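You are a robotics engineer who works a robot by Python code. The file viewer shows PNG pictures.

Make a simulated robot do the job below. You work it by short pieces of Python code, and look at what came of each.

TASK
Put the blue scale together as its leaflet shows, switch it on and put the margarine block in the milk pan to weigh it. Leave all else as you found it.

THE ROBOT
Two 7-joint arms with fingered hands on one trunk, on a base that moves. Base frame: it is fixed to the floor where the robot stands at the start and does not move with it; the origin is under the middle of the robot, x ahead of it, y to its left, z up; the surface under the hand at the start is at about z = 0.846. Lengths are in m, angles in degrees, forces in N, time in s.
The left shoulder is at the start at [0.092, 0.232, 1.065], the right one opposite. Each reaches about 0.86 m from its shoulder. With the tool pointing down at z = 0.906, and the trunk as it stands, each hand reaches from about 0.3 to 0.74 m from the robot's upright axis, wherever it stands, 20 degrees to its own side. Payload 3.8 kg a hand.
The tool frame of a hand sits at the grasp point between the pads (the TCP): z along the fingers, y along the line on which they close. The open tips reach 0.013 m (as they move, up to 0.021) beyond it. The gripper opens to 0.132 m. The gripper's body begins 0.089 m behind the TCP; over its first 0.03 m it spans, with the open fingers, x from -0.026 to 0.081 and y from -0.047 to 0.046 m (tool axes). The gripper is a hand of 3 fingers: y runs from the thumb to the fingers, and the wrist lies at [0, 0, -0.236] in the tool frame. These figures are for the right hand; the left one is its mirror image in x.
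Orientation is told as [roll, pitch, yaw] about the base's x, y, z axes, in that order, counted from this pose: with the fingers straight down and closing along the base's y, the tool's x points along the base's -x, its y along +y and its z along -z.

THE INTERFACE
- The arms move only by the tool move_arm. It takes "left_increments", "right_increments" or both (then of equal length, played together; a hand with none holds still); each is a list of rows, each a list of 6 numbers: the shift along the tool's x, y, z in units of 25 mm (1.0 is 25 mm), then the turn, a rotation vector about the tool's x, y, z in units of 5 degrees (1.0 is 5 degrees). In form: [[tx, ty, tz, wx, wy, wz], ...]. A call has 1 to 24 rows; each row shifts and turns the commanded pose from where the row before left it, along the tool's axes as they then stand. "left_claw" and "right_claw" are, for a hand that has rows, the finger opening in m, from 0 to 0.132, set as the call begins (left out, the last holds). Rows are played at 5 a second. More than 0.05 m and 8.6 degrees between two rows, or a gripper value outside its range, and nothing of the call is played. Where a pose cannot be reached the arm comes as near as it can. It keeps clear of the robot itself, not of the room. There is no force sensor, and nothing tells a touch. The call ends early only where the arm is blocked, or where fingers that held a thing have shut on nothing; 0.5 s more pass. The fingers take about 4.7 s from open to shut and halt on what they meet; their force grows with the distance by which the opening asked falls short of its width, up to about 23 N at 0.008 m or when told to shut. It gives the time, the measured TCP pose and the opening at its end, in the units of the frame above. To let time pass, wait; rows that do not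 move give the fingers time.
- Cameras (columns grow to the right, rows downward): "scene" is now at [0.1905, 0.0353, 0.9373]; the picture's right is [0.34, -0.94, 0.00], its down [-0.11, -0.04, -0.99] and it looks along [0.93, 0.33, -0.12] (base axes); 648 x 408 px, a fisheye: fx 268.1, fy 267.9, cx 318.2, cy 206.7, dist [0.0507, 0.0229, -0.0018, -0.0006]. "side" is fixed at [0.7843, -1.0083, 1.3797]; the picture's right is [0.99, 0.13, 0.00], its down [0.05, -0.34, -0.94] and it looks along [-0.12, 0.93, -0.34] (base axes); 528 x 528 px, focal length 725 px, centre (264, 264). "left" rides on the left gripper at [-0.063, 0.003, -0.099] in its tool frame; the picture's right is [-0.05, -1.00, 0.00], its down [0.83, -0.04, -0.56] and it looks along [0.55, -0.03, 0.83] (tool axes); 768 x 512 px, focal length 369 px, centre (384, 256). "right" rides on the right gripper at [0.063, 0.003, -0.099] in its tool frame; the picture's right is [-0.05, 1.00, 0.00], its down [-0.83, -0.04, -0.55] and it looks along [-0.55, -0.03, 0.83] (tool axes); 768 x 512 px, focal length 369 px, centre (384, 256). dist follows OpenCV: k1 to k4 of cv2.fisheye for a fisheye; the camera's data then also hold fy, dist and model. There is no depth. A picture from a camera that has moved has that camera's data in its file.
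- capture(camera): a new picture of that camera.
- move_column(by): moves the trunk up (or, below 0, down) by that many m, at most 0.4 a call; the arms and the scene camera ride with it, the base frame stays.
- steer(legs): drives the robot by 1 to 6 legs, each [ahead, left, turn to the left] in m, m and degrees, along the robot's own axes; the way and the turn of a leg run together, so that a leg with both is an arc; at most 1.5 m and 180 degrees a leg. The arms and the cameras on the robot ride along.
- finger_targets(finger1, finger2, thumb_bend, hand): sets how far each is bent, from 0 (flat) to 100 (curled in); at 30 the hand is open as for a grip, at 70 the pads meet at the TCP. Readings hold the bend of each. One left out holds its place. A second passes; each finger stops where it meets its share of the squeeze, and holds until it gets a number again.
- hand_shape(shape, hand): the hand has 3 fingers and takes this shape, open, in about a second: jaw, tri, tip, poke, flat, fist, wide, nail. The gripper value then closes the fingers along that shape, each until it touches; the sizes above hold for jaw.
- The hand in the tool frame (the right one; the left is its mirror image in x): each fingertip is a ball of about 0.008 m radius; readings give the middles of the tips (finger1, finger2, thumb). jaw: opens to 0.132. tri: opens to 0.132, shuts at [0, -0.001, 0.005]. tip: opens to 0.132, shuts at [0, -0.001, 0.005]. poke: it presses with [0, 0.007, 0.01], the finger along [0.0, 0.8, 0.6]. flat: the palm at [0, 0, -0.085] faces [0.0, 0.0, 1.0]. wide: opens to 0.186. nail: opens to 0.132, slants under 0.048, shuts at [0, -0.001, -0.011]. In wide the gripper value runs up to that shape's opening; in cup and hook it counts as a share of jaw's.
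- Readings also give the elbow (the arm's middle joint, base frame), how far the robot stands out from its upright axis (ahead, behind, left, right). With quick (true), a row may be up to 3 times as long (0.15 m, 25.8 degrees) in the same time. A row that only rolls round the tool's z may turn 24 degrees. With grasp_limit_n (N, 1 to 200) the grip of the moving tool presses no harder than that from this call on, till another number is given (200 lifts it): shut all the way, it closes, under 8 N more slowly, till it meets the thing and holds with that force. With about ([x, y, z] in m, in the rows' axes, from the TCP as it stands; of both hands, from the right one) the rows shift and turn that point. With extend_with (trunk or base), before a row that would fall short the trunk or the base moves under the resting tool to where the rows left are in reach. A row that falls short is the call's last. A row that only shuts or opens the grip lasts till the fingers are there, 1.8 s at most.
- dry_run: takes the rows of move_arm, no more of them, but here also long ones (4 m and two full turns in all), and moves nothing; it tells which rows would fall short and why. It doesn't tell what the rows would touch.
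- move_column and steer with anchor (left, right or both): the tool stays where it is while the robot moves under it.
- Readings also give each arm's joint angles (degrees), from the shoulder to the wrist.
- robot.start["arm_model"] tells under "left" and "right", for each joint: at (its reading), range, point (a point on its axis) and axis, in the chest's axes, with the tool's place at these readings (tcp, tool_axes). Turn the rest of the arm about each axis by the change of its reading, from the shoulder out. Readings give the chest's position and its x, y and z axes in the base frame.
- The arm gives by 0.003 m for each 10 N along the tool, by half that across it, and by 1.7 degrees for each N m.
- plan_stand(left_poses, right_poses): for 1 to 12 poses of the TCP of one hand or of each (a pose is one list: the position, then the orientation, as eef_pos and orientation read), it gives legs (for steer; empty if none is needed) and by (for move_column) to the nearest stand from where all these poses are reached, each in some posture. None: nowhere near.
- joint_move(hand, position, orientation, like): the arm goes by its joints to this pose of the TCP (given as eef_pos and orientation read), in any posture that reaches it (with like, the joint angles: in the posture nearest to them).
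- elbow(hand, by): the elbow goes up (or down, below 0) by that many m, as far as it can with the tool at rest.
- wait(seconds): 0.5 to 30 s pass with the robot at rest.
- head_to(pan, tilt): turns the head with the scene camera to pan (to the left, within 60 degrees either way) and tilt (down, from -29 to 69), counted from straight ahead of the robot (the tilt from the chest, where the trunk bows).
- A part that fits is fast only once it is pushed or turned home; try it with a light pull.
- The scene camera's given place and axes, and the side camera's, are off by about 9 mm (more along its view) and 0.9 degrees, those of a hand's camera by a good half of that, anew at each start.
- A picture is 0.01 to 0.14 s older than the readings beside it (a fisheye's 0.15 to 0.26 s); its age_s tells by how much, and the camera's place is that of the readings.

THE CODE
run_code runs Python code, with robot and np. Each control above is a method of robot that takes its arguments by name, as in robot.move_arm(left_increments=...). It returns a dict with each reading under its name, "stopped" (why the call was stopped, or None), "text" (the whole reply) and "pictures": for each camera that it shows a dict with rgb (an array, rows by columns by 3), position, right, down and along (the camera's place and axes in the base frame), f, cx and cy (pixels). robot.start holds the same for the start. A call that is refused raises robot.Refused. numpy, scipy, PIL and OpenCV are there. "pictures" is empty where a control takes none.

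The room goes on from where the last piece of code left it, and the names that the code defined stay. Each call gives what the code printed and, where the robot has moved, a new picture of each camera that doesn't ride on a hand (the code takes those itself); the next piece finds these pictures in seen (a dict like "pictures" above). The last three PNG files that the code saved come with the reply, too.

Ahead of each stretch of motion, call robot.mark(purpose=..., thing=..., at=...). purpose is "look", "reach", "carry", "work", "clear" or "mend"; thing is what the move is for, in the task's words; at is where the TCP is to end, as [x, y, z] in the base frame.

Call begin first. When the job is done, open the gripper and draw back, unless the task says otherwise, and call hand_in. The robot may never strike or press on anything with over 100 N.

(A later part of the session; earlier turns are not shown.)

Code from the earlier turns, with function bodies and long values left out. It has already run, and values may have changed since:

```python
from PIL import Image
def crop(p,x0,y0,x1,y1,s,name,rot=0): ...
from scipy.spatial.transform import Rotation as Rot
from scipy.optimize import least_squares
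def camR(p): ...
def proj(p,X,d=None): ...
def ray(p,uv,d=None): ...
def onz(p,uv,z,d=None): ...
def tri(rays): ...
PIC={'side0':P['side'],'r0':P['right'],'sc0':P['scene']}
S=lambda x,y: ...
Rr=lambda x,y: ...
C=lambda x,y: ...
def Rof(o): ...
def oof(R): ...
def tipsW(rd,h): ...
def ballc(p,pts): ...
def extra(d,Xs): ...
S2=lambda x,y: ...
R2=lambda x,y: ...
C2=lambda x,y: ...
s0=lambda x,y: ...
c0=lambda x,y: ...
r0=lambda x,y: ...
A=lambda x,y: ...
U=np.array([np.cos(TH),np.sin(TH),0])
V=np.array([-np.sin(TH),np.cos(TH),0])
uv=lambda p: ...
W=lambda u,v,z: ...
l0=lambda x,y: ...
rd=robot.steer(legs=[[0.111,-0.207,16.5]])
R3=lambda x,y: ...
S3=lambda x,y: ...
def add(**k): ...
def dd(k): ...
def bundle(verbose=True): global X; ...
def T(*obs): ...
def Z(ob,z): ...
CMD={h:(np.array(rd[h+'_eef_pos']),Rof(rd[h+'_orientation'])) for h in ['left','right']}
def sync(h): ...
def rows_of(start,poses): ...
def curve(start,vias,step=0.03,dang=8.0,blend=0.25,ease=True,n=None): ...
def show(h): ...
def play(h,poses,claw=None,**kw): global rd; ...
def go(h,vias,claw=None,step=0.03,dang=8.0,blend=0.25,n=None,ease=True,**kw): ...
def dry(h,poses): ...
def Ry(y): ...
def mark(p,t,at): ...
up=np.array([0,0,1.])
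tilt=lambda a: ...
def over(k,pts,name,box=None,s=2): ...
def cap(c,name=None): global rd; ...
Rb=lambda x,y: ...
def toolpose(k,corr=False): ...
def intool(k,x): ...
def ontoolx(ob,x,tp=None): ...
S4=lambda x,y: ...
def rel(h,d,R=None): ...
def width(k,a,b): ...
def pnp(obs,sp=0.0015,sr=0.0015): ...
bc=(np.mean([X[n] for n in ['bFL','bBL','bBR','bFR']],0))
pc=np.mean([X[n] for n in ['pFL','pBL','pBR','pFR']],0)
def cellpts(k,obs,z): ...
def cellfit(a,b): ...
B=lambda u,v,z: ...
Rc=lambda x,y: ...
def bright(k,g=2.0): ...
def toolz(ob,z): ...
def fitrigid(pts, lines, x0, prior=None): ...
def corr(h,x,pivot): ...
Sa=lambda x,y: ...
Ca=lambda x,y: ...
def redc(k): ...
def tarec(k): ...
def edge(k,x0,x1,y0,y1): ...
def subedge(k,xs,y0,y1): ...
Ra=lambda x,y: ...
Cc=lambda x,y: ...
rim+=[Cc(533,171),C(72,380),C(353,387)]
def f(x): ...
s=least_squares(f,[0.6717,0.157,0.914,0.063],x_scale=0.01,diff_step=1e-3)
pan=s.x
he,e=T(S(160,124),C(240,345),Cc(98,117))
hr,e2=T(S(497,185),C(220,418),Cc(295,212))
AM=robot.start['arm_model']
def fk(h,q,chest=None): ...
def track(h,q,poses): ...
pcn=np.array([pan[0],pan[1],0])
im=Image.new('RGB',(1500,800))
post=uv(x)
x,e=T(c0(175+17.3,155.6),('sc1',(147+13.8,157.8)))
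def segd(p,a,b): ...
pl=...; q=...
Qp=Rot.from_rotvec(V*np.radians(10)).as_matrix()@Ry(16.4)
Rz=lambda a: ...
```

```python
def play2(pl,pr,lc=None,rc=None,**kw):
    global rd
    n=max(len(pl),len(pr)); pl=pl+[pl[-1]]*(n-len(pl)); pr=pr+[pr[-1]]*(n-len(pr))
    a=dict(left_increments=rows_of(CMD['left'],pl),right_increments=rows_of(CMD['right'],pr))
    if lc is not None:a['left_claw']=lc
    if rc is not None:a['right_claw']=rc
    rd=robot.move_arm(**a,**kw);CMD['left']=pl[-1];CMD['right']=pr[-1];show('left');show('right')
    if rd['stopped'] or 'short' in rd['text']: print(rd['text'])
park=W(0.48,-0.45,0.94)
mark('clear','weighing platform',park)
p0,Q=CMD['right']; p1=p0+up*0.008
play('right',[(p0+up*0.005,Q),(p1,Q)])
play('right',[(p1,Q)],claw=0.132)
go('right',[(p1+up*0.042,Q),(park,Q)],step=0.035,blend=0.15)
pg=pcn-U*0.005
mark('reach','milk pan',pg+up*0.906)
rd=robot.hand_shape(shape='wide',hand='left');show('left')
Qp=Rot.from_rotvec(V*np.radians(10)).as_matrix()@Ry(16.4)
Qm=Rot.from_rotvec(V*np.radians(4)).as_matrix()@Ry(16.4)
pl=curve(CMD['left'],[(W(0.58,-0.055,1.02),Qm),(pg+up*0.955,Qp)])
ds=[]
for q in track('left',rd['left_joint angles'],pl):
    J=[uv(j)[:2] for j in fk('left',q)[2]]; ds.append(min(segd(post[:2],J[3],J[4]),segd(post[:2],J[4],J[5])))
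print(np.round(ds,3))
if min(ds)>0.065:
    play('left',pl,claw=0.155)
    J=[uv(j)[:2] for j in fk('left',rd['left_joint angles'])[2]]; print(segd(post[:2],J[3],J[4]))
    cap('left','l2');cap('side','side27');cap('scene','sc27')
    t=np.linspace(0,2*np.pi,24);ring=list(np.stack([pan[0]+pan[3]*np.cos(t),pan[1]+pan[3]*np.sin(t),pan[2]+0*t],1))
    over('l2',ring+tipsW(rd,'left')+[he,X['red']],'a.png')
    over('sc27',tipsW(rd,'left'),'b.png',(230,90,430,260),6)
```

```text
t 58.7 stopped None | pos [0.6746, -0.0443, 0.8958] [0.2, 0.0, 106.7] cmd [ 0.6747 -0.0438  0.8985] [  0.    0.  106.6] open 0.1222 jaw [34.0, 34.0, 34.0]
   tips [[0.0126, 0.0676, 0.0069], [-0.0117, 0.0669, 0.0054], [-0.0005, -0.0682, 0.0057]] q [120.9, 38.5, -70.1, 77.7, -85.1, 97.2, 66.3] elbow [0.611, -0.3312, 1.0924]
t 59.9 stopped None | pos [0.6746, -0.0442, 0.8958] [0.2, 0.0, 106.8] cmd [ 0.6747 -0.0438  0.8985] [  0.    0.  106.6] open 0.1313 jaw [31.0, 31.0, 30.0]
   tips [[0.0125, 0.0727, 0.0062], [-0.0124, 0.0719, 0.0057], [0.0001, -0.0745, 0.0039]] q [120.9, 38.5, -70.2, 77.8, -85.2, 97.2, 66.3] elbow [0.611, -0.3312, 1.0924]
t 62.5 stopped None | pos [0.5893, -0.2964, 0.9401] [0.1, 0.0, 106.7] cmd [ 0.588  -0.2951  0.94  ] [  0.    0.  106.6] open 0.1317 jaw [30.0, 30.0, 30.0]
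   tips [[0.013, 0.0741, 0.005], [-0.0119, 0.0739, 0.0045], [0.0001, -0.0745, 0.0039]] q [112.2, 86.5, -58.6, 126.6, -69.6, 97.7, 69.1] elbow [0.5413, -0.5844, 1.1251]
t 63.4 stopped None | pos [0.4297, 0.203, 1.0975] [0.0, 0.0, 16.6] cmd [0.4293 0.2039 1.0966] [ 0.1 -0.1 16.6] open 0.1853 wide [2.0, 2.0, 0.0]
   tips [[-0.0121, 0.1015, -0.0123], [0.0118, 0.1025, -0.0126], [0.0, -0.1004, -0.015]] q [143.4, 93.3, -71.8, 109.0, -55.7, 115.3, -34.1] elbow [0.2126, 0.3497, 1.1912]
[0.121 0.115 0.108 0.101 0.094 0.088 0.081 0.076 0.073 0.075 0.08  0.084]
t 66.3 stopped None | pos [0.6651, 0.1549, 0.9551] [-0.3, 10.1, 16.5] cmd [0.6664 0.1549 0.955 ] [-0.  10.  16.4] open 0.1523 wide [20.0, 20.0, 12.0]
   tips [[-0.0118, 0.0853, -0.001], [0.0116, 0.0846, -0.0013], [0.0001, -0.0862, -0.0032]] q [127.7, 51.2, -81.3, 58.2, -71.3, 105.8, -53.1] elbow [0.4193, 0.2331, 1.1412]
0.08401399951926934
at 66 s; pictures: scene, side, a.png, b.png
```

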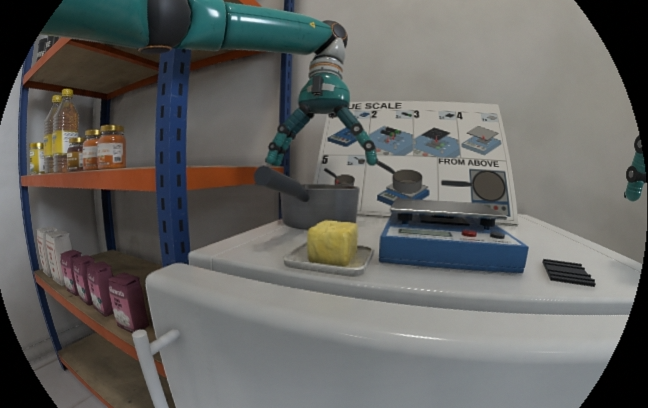

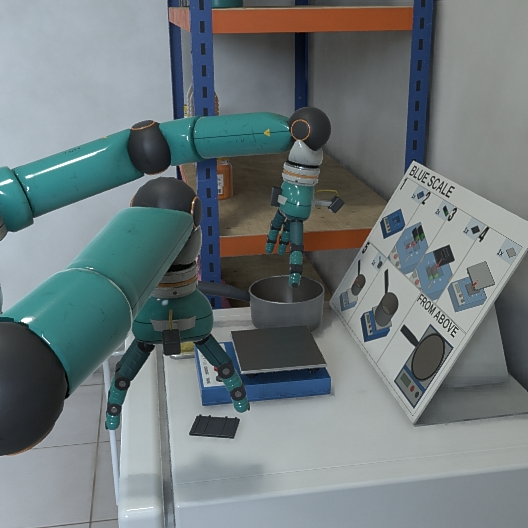

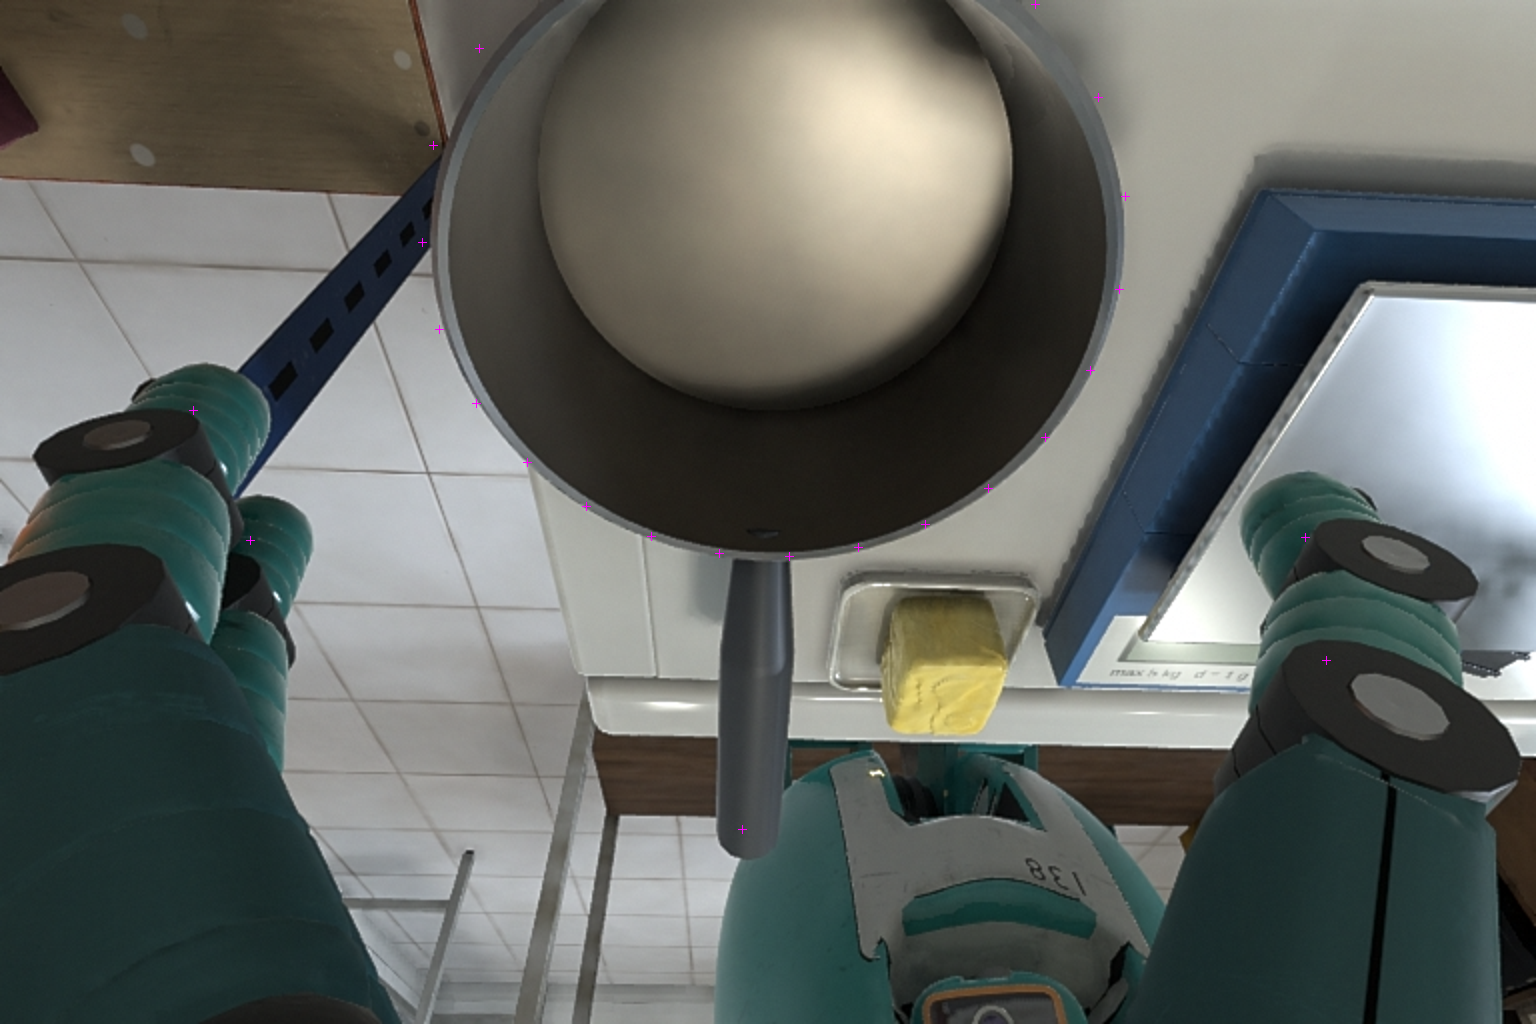

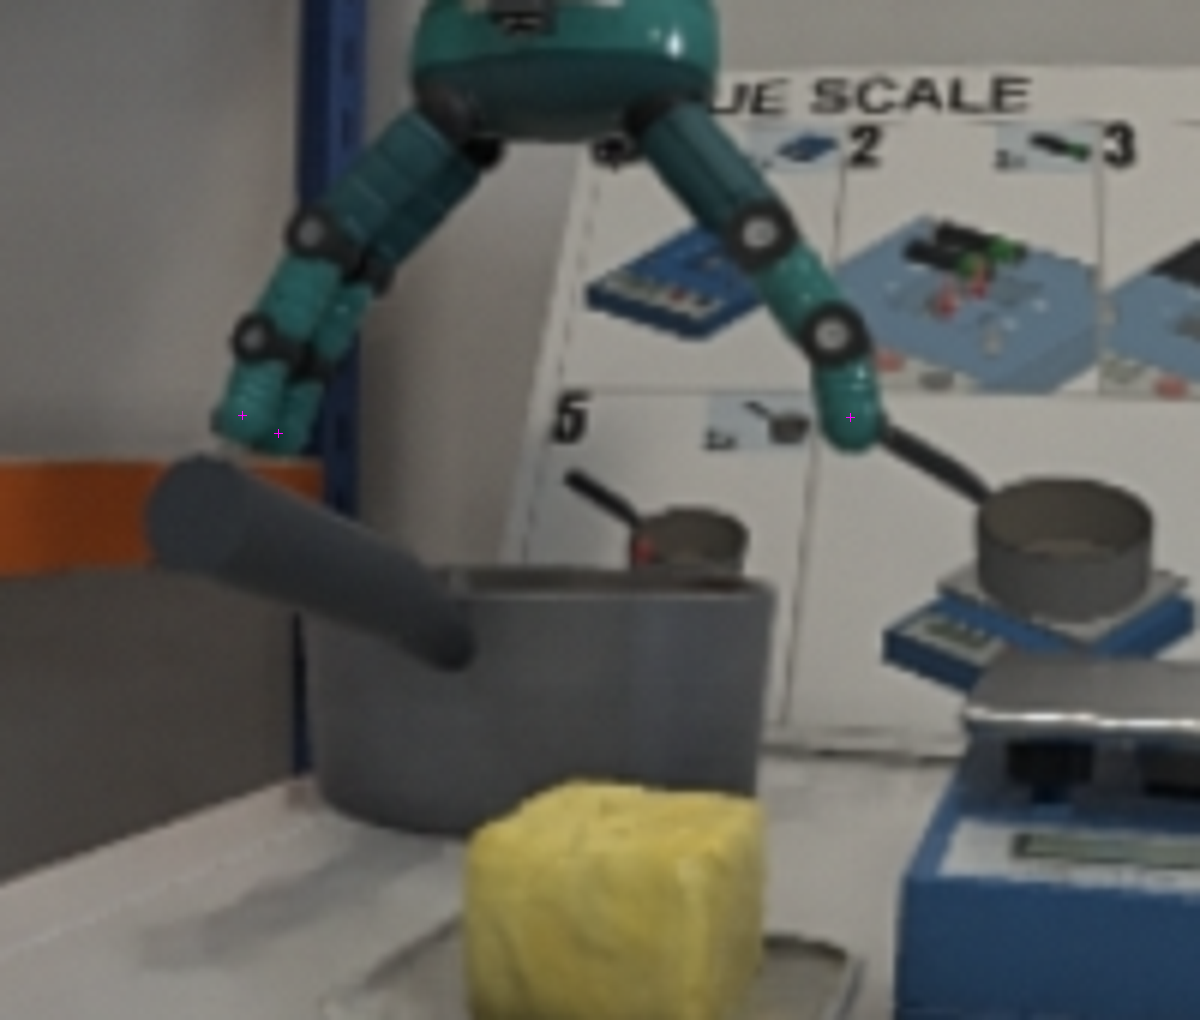

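```python
go('left',[(pg+up*0.909,Qp)],step=0.015,claw=0.142)
play('left',[CMD['left']],claw=0.112)
mark('carry','milk pan',bc+V*0.005+up*0.075)
p0,Q=CMD['left']
play('left',[(p0+up*z,Q) for z in [0.003,0.010,0.02]])
cap('left','l3');cap('side','side28');cap('scene','sc28')
over('l3',[q+up*0.02 for q in ring+[he]],'a.png')
over('sc28',[q+up*0.02 for q in ring+[he]],'b.png',(230,90,430,260),6)
over('side28',[q+up*0.02 for q in ring+[he]],'c.png',(170,220,350,360),7)
```

```text
t 67.7 stopped None | pos [0.6656, 0.1527, 0.9092] [-0.2, 10.2, 16.6] cmd [0.6664 0.1549 0.909 ] [-0.  10.  16.4] open 0.1419 wide [26.0, 26.0, 25.0]
   tips [[-0.0125, 0.0777, 0.0021], [0.0119, 0.0781, 0.0013], [-0.0006, -0.0807, 0.0009]] q [124.4, 52.0, -83.7, 62.3, -71.3, 100.0, -51.9] elbow [0.4158, 0.2459, 1.1241]
t 69.0 stopped None | pos [0.6659, 0.1532, 0.9104] [-0.7, 10.0, 16.4] cmd [0.6664 0.1549 0.909 ] [-0.  10.  16.4] open 0.1242 wide [33.0, 35.0, 31.0]
   tips [[-0.0118, 0.0688, 0.0052], [0.0125, 0.0664, 0.0041], [0.0001, -0.073, 0.0054]] q [124.3, 52.1, -83.6, 62.3, -71.1, 99.9, -52.0] elbow [0.4158, 0.2459, 1.1241]
t 70.1 stopped None | pos [0.666, 0.1538, 0.93] [-0.3, 9.8, 16.6] cmd [0.6664 0.1549 0.929 ] [-0.  10.  16.4] open 0.1241 wide [33.0, 35.0, 31.0]
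   tips [[-0.0118, 0.0688, 0.0052], [0.0125, 0.0664, 0.0041], [0.0001, -0.073, 0.0054]] q [126.1, 51.9, -83.2, 60.9, -70.9, 102.2, -52.2] elbow [0.418, 0.2432, 1.1334]
at 70 s; pictures: scene, side, a.png, b.png, c.png
```

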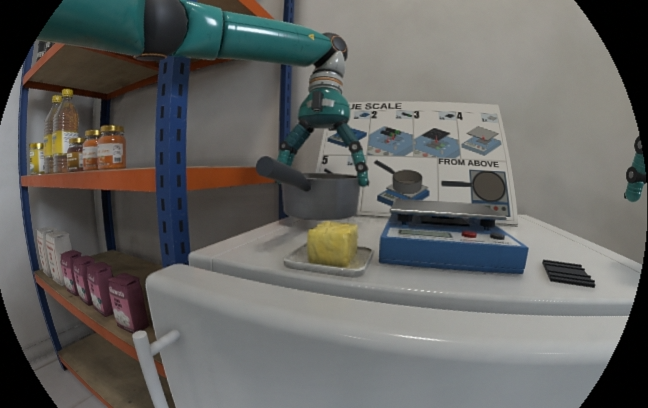

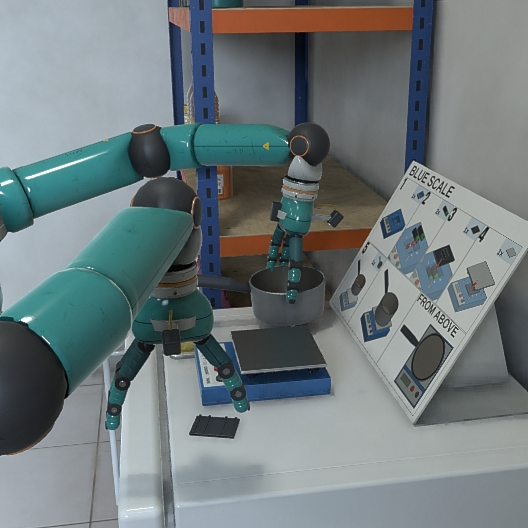

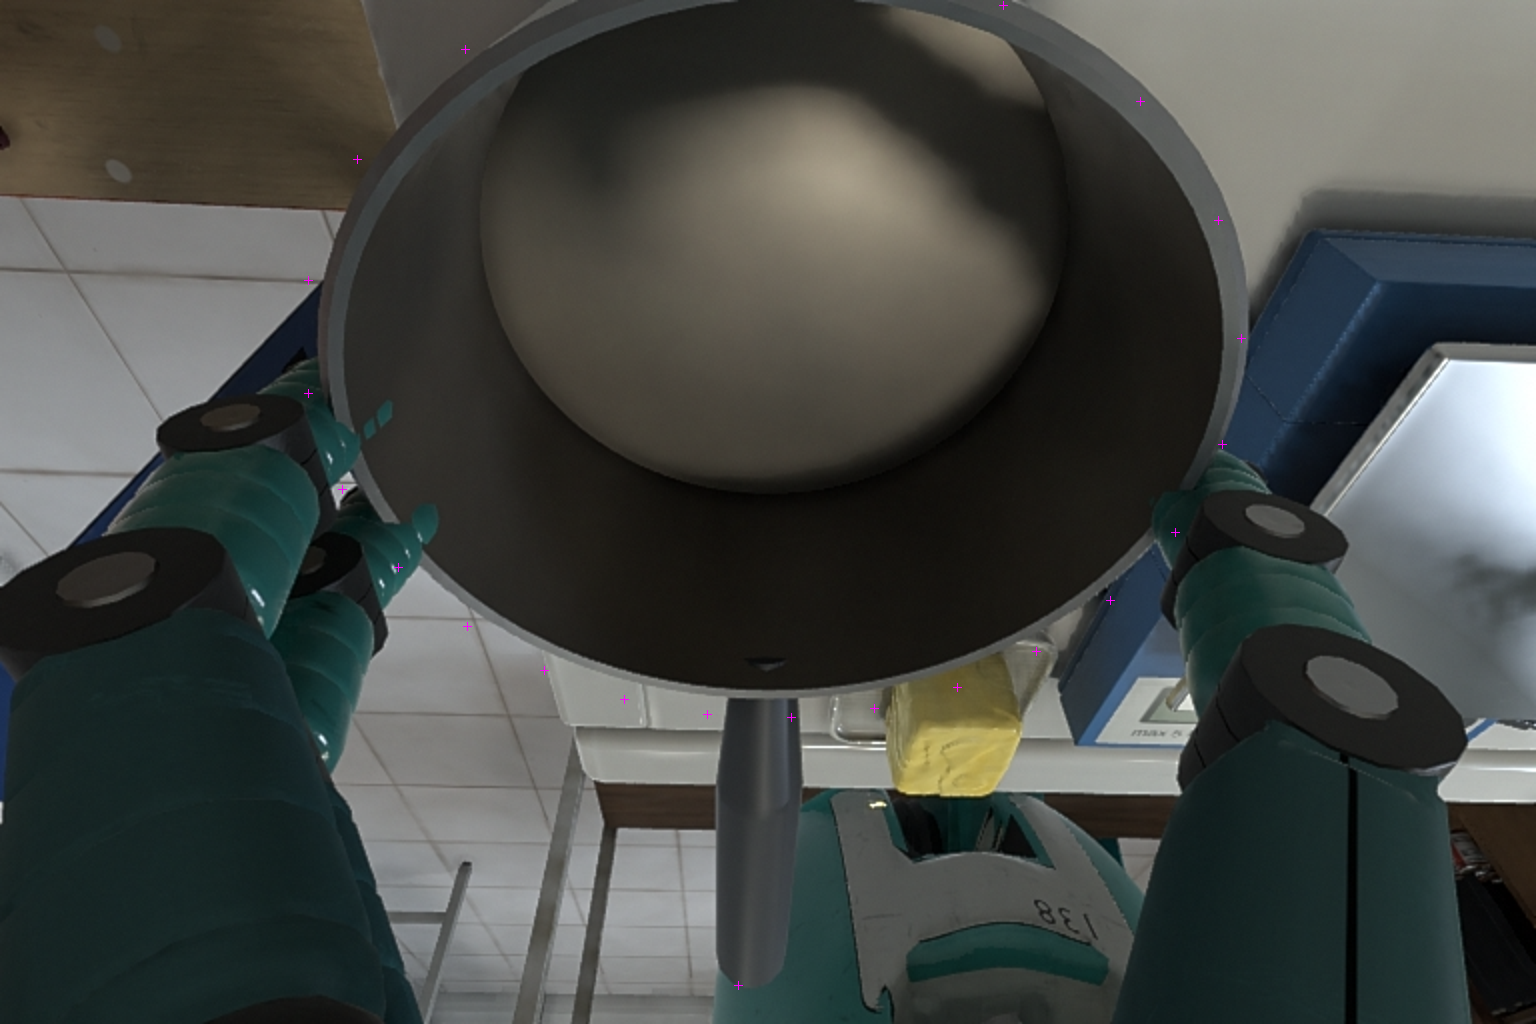

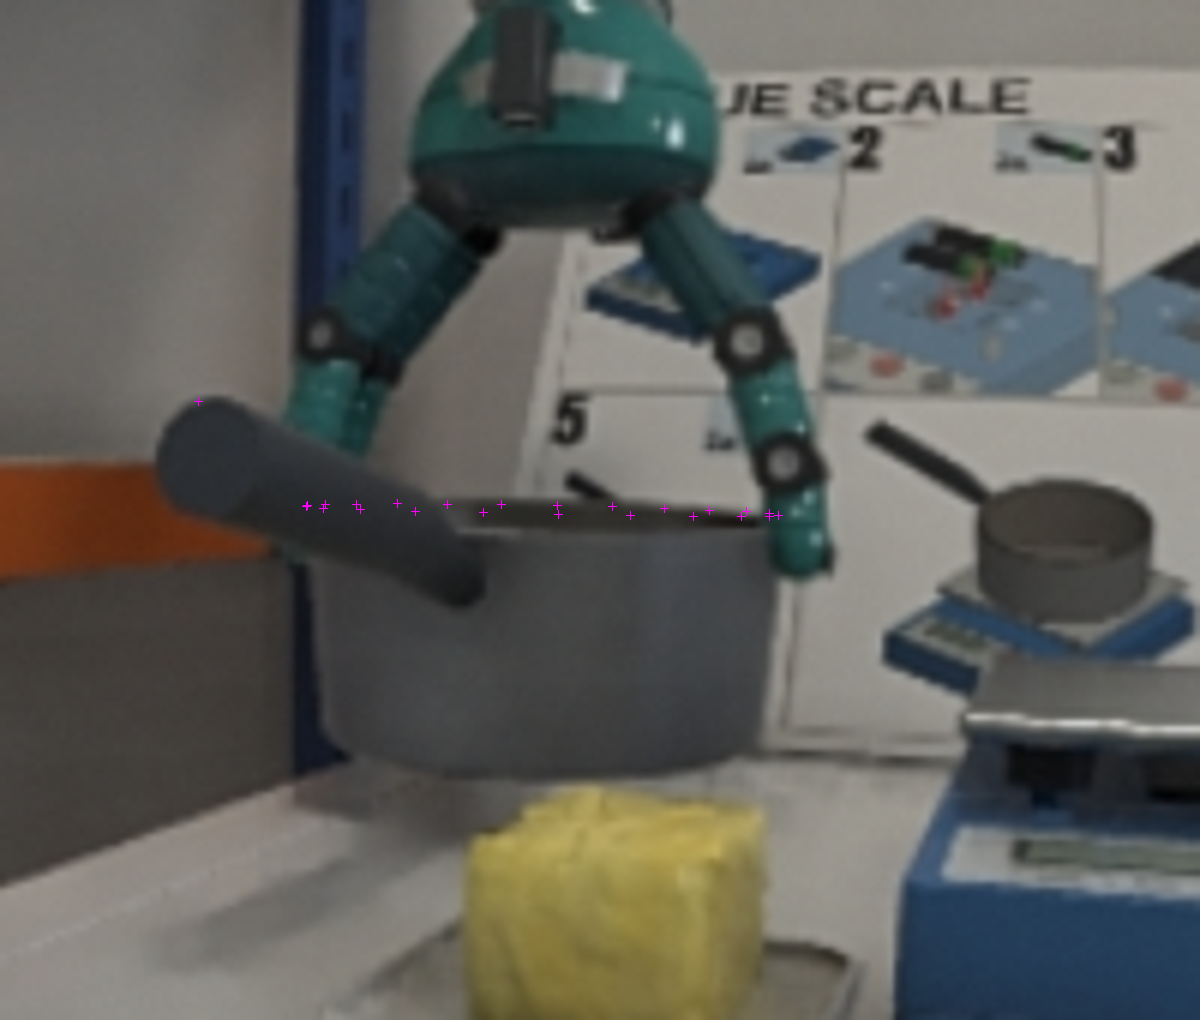

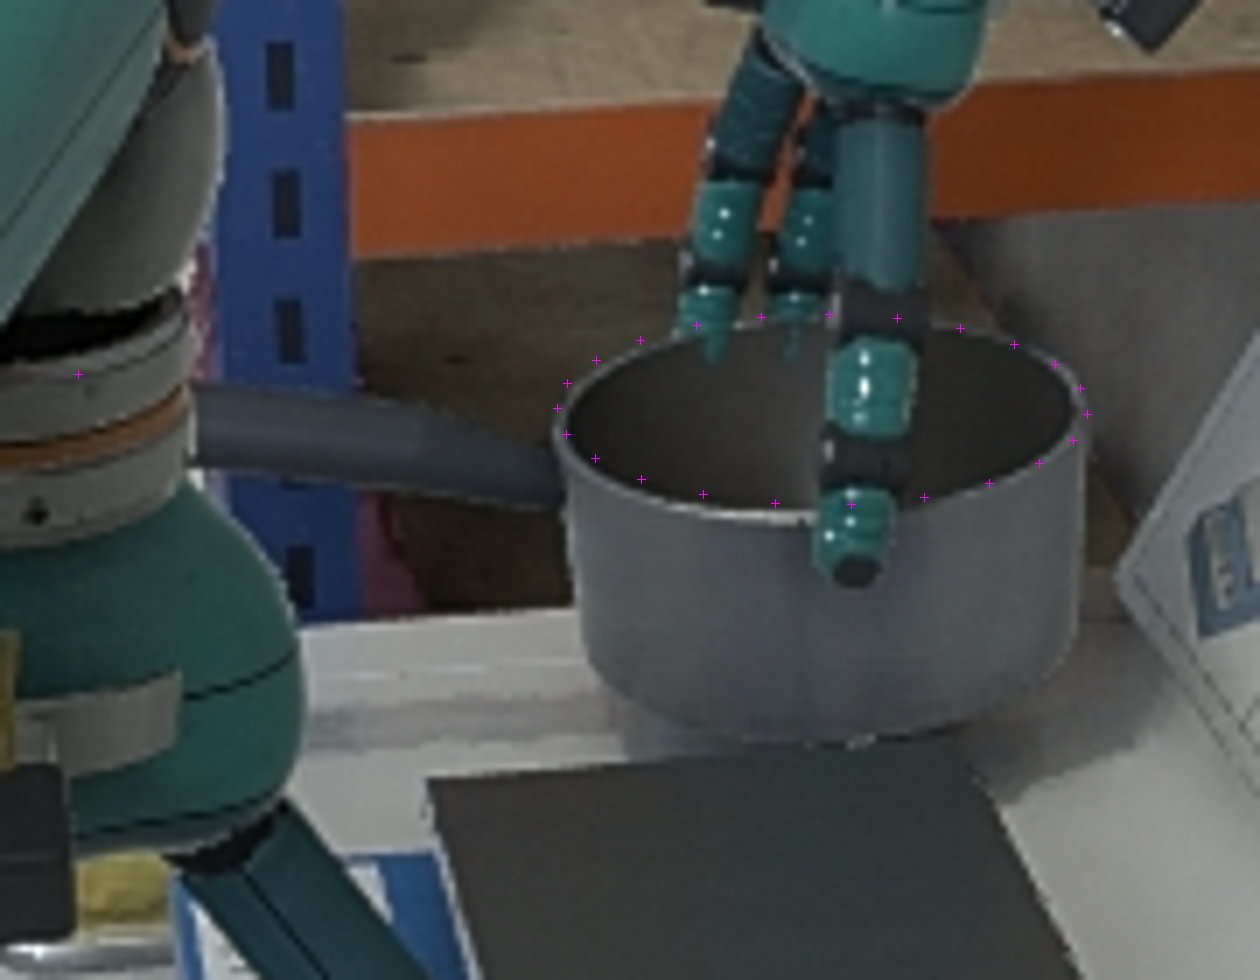

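```python
Qp2=Rot.from_rotvec(V*np.radians(12.3)).as_matrix()@Ry(16.4); Qe=Rz(-90)@Qp2
pt=np.array([pc[0],pc[1],0])+V*0.005+U*0.002+np.array([0.0005,0.0015,0])
p0,Q=CMD['left']
vias=[(p0+up*0.052-V*0.012,Rz(-3)@Qp2),(pt+V*0.008+up*0.982,Rz(-87)@Qp2),(pt+up*0.967,Qe)]
r_=robot.dry_run(left_increments=rows_of(CMD['left'],vias));print(r_['text'])
if 'every row is in reach' in r_['text']:
    go('left',vias,step=0.02,dang=7,blend=0.2)
    cap('left','l4');cap('side','side29');cap('scene','sc29');cap('right','r29')
    ring2=[np.array([pc[0]+pan[3]*np.cos(a_),pc[1]+pan[3]*np.sin(a_),0.97]) for a_ in t]+[pc*[1,1,0]+V*0.1815+up*0.991]
    over('r29',ring2,'a.png')
    over('sc29',ring2,'b.png',(280,100,540,280),5)
    over('side29',ring2,'c.png',(190,230,370,410),7)
```

```text
every row is in reach
left fingertips at the last pose, as now bent (base frame): [[0.745, -0.029, 0.961], [0.735, -0.007, 0.966], [0.605, -0.057, 0.963]]
t 74.9 stopped None | pos [0.6762, -0.0373, 0.969] [-0.2, 11.8, -73.3] cmd [ 0.6757 -0.037   0.967 ] [ -0.   12.3 -73.6] open 0.1241 wide [33.0, 35.0, 31.0]
   tips [[-0.0118, 0.0688, 0.0052], [0.0125, 0.0664, 0.0041], [0.0001, -0.073, 0.0054]] q [139.9, 28.5, -89.0, 60.5, -71.5, 102.2, -119.7] elbow [0.4584, 0.1064, 1.1812]
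at 75 s; pictures: scene, side, a.png, b.png, c.png
```

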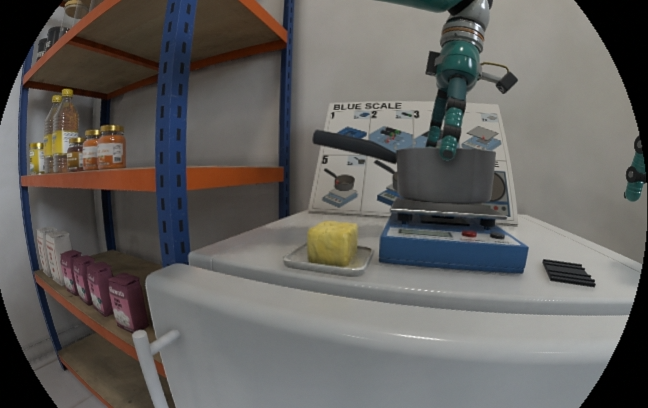

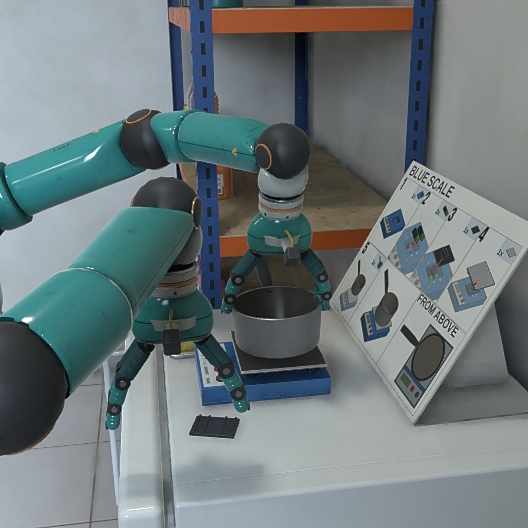

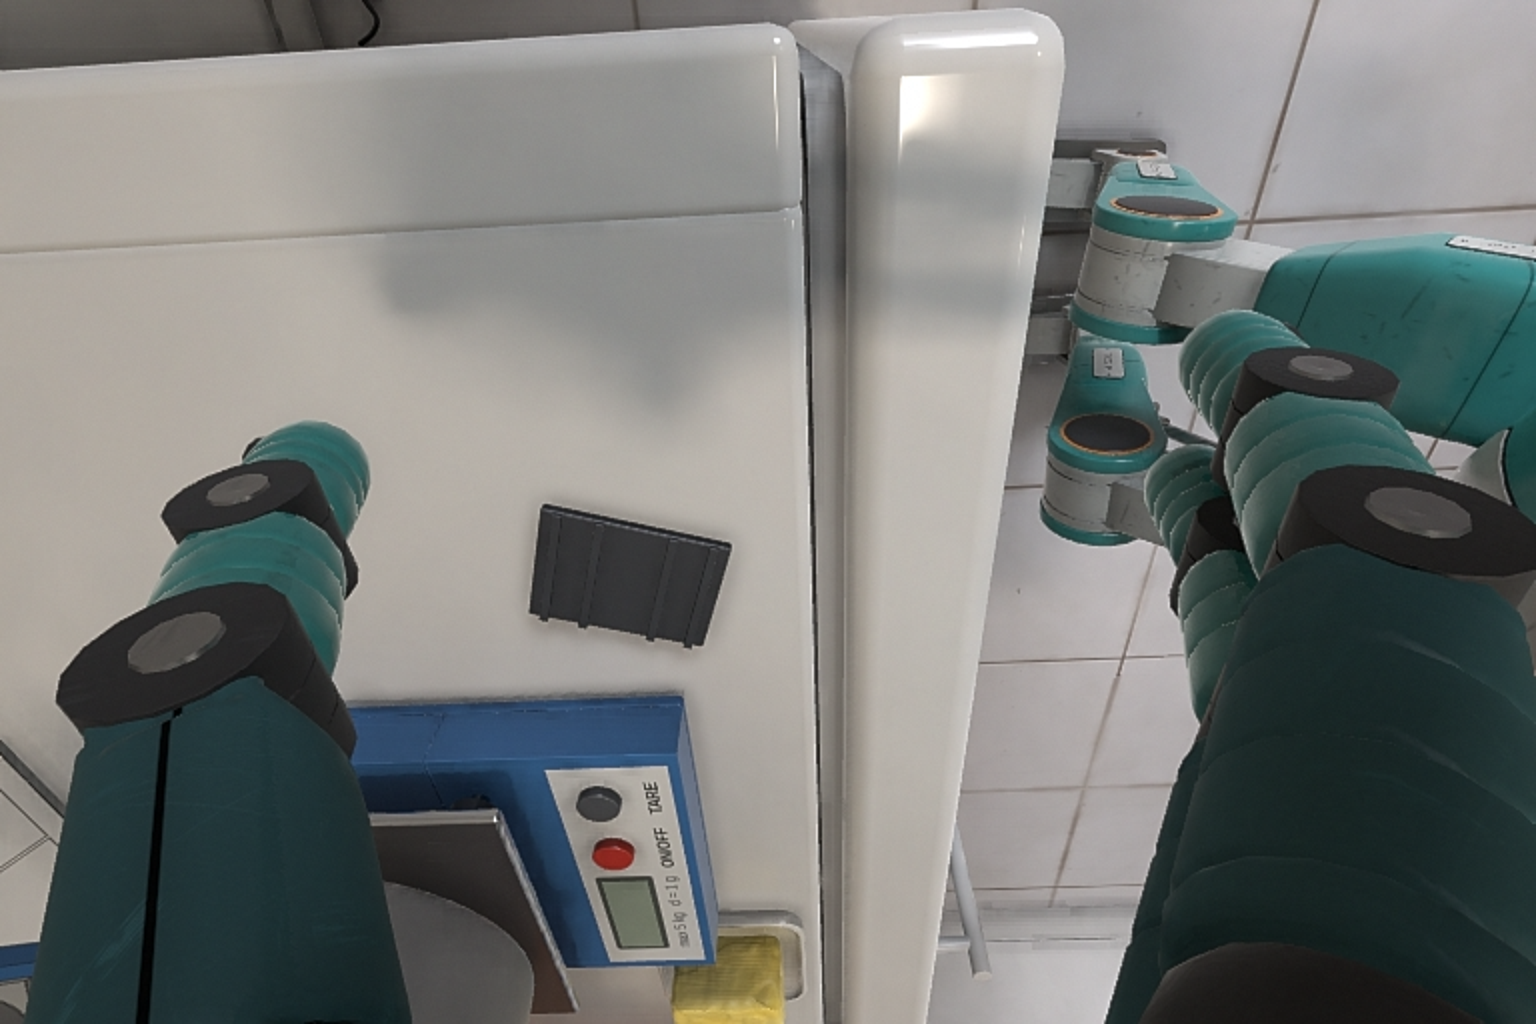

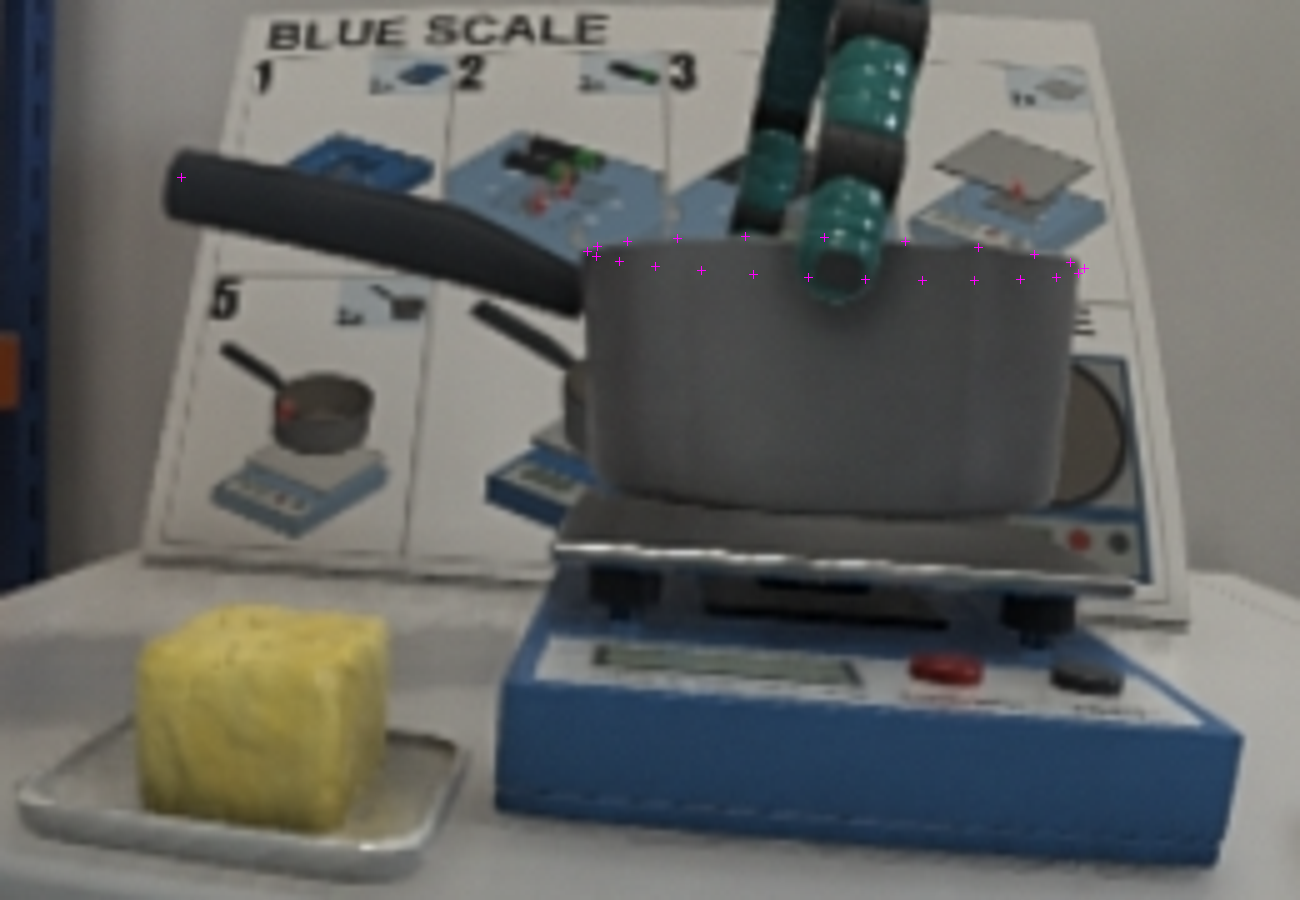

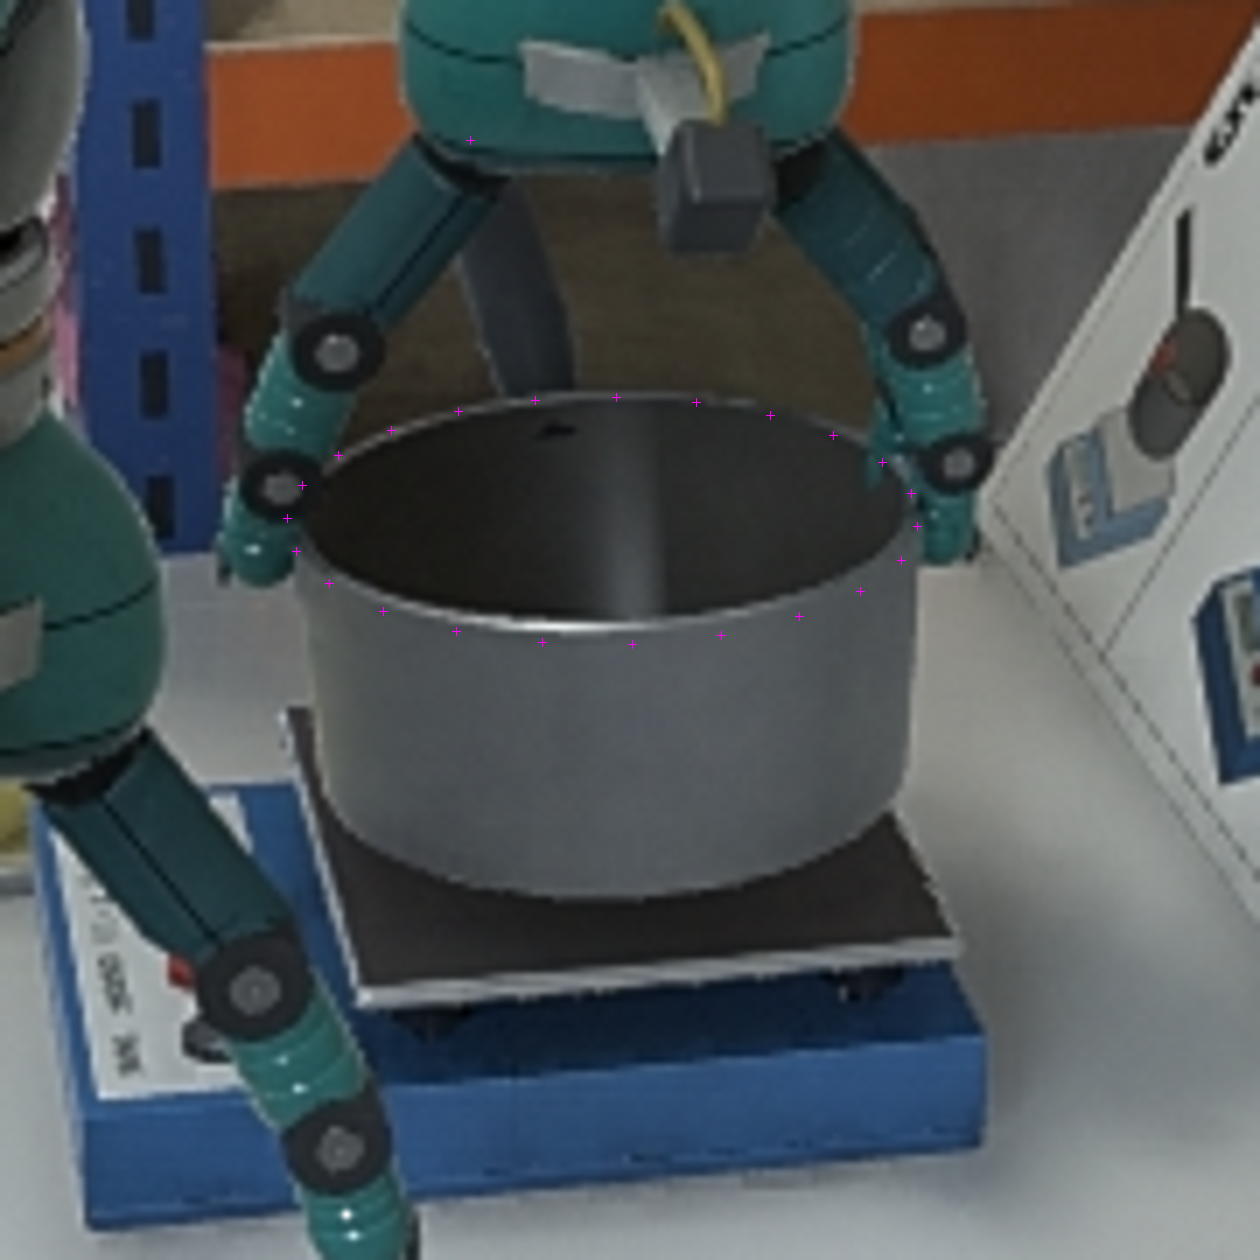

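```python
p0,Q=CMD['left']; p1=p0-U*0.001-V*0.001
play('left',[(p1-up*z,Q) for z in [0.003,0.008,0.011,0.0125]])
mark('clear','milk pan',p1+up*0.04)
play('left',[CMD['left']],claw=0.145)
cap('left','l5');cap('side','side30');cap('scene','sc30')
ring3=[q-up*0.0102 for q in ring2]
over('sc30',ring3,'b.png',(280,100,540,280),5)
over('side30',ring3,'c.png',(190,230,370,410),7)
Sm=lambda x,y:('side0',(160+x/16,310+y/16)); Cm=lambda x,y:('sc1',(275+x/10,205+y/10)); C0=lambda x,y:('sc0',(365+x/12,200+y/12))
mc=[T(Sm(235,250),Cm(315,250),C0(385,235)),T(Sm(730,200),Cm(470,160),C0(315,162)),T(Sm(760,355),Cm(822,185),C0(665,170)),T(Sm(245,405),Cm(740,280),C0(772,235))]
for m in mc: print(m,uv(m[0]))
mcs=np.array([m[0] for m in mc]);mg=mcs.mean(0);print(mg,uv(mg))
for i,j in [(0,1),(3,2),(3,0),(2,1)]: d_=mcs[j]-mcs[i];print(np.degrees(np.arctan2(d_[1],d_[0])),np.linalg.norm(d_[:2]))
print([uv(Z(('l2',(x/2,y/2)),0.887)) for x,y in [(890,658),(1008,657),(982,735),(886,733)]])
```

```text
t 76.1 stopped None | pos [0.675, -0.0389, 0.9593] [-0.4, 12.1, -73.7] cmd [ 0.675  -0.0383  0.9545] [ -0.   12.3 -73.6] open 0.1241 wide [33.0, 35.0, 31.0]
   tips [[-0.0118, 0.0688, 0.0052], [0.0125, 0.0664, 0.0041], [0.0, -0.073, 0.004]] q [139.1, 28.1, -89.2, 60.9, -71.9, 101.7, -119.6] elbow [0.4601, 0.1023, 1.1767]
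t 77.6 stopped None | pos [0.6761, -0.0395, 0.956] [0.0, 12.3, -73.7] cmd [ 0.675  -0.0383  0.9545] [ -0.   12.3 -73.6] open 0.1443 wide [24.0, 24.0, 22.0]
   tips [[-0.012, 0.0796, 0.0009], [0.0117, 0.0797, 0.0015], [0.0002, -0.0819, 0.0005]] q [139.0, 28.2, -89.4, 61.7, -72.3, 101.2, -119.1] elbow [0.4611, 0.1054, 1.1735]
(array([0.4975, 0.0459, 0.8859]), [0.7, 0.9, 1.4]) [ 0.49   -0.0972  0.8859]
(array([0.5448, 0.0589, 0.8862]), [0.7, 1.6, 1.3]) [ 0.5391 -0.0982  0.8862]
(array([0.5554, 0.0207, 0.8867]), [1.0, 2.1, 1.9]) [ 0.5385 -0.1379  0.8867]
(array([0.5084, 0.0077, 0.8869]), [0.7, 1.4, 1.5]) [ 0.4896 -0.137   0.8869]
[0.5265 0.0333 0.8864] [ 0.5143 -0.1176  0.8864]
15.361638070556715 0.04905035733564281
15.409984361649396 0.048842578707180964
105.90575377617354 0.03971088737683423
105.6061960926995 0.03966824460851047
[array([ 0.5435, -0.0913,  0.887 ]), array([ 0.5467, -0.1332,  0.887 ]), array([ 0.4922, -0.1379,  0.887 ]), array([ 0.4913, -0.0985,  0.887 ])]
at 78 s; pictures: scene, side, b.png, c.png
```

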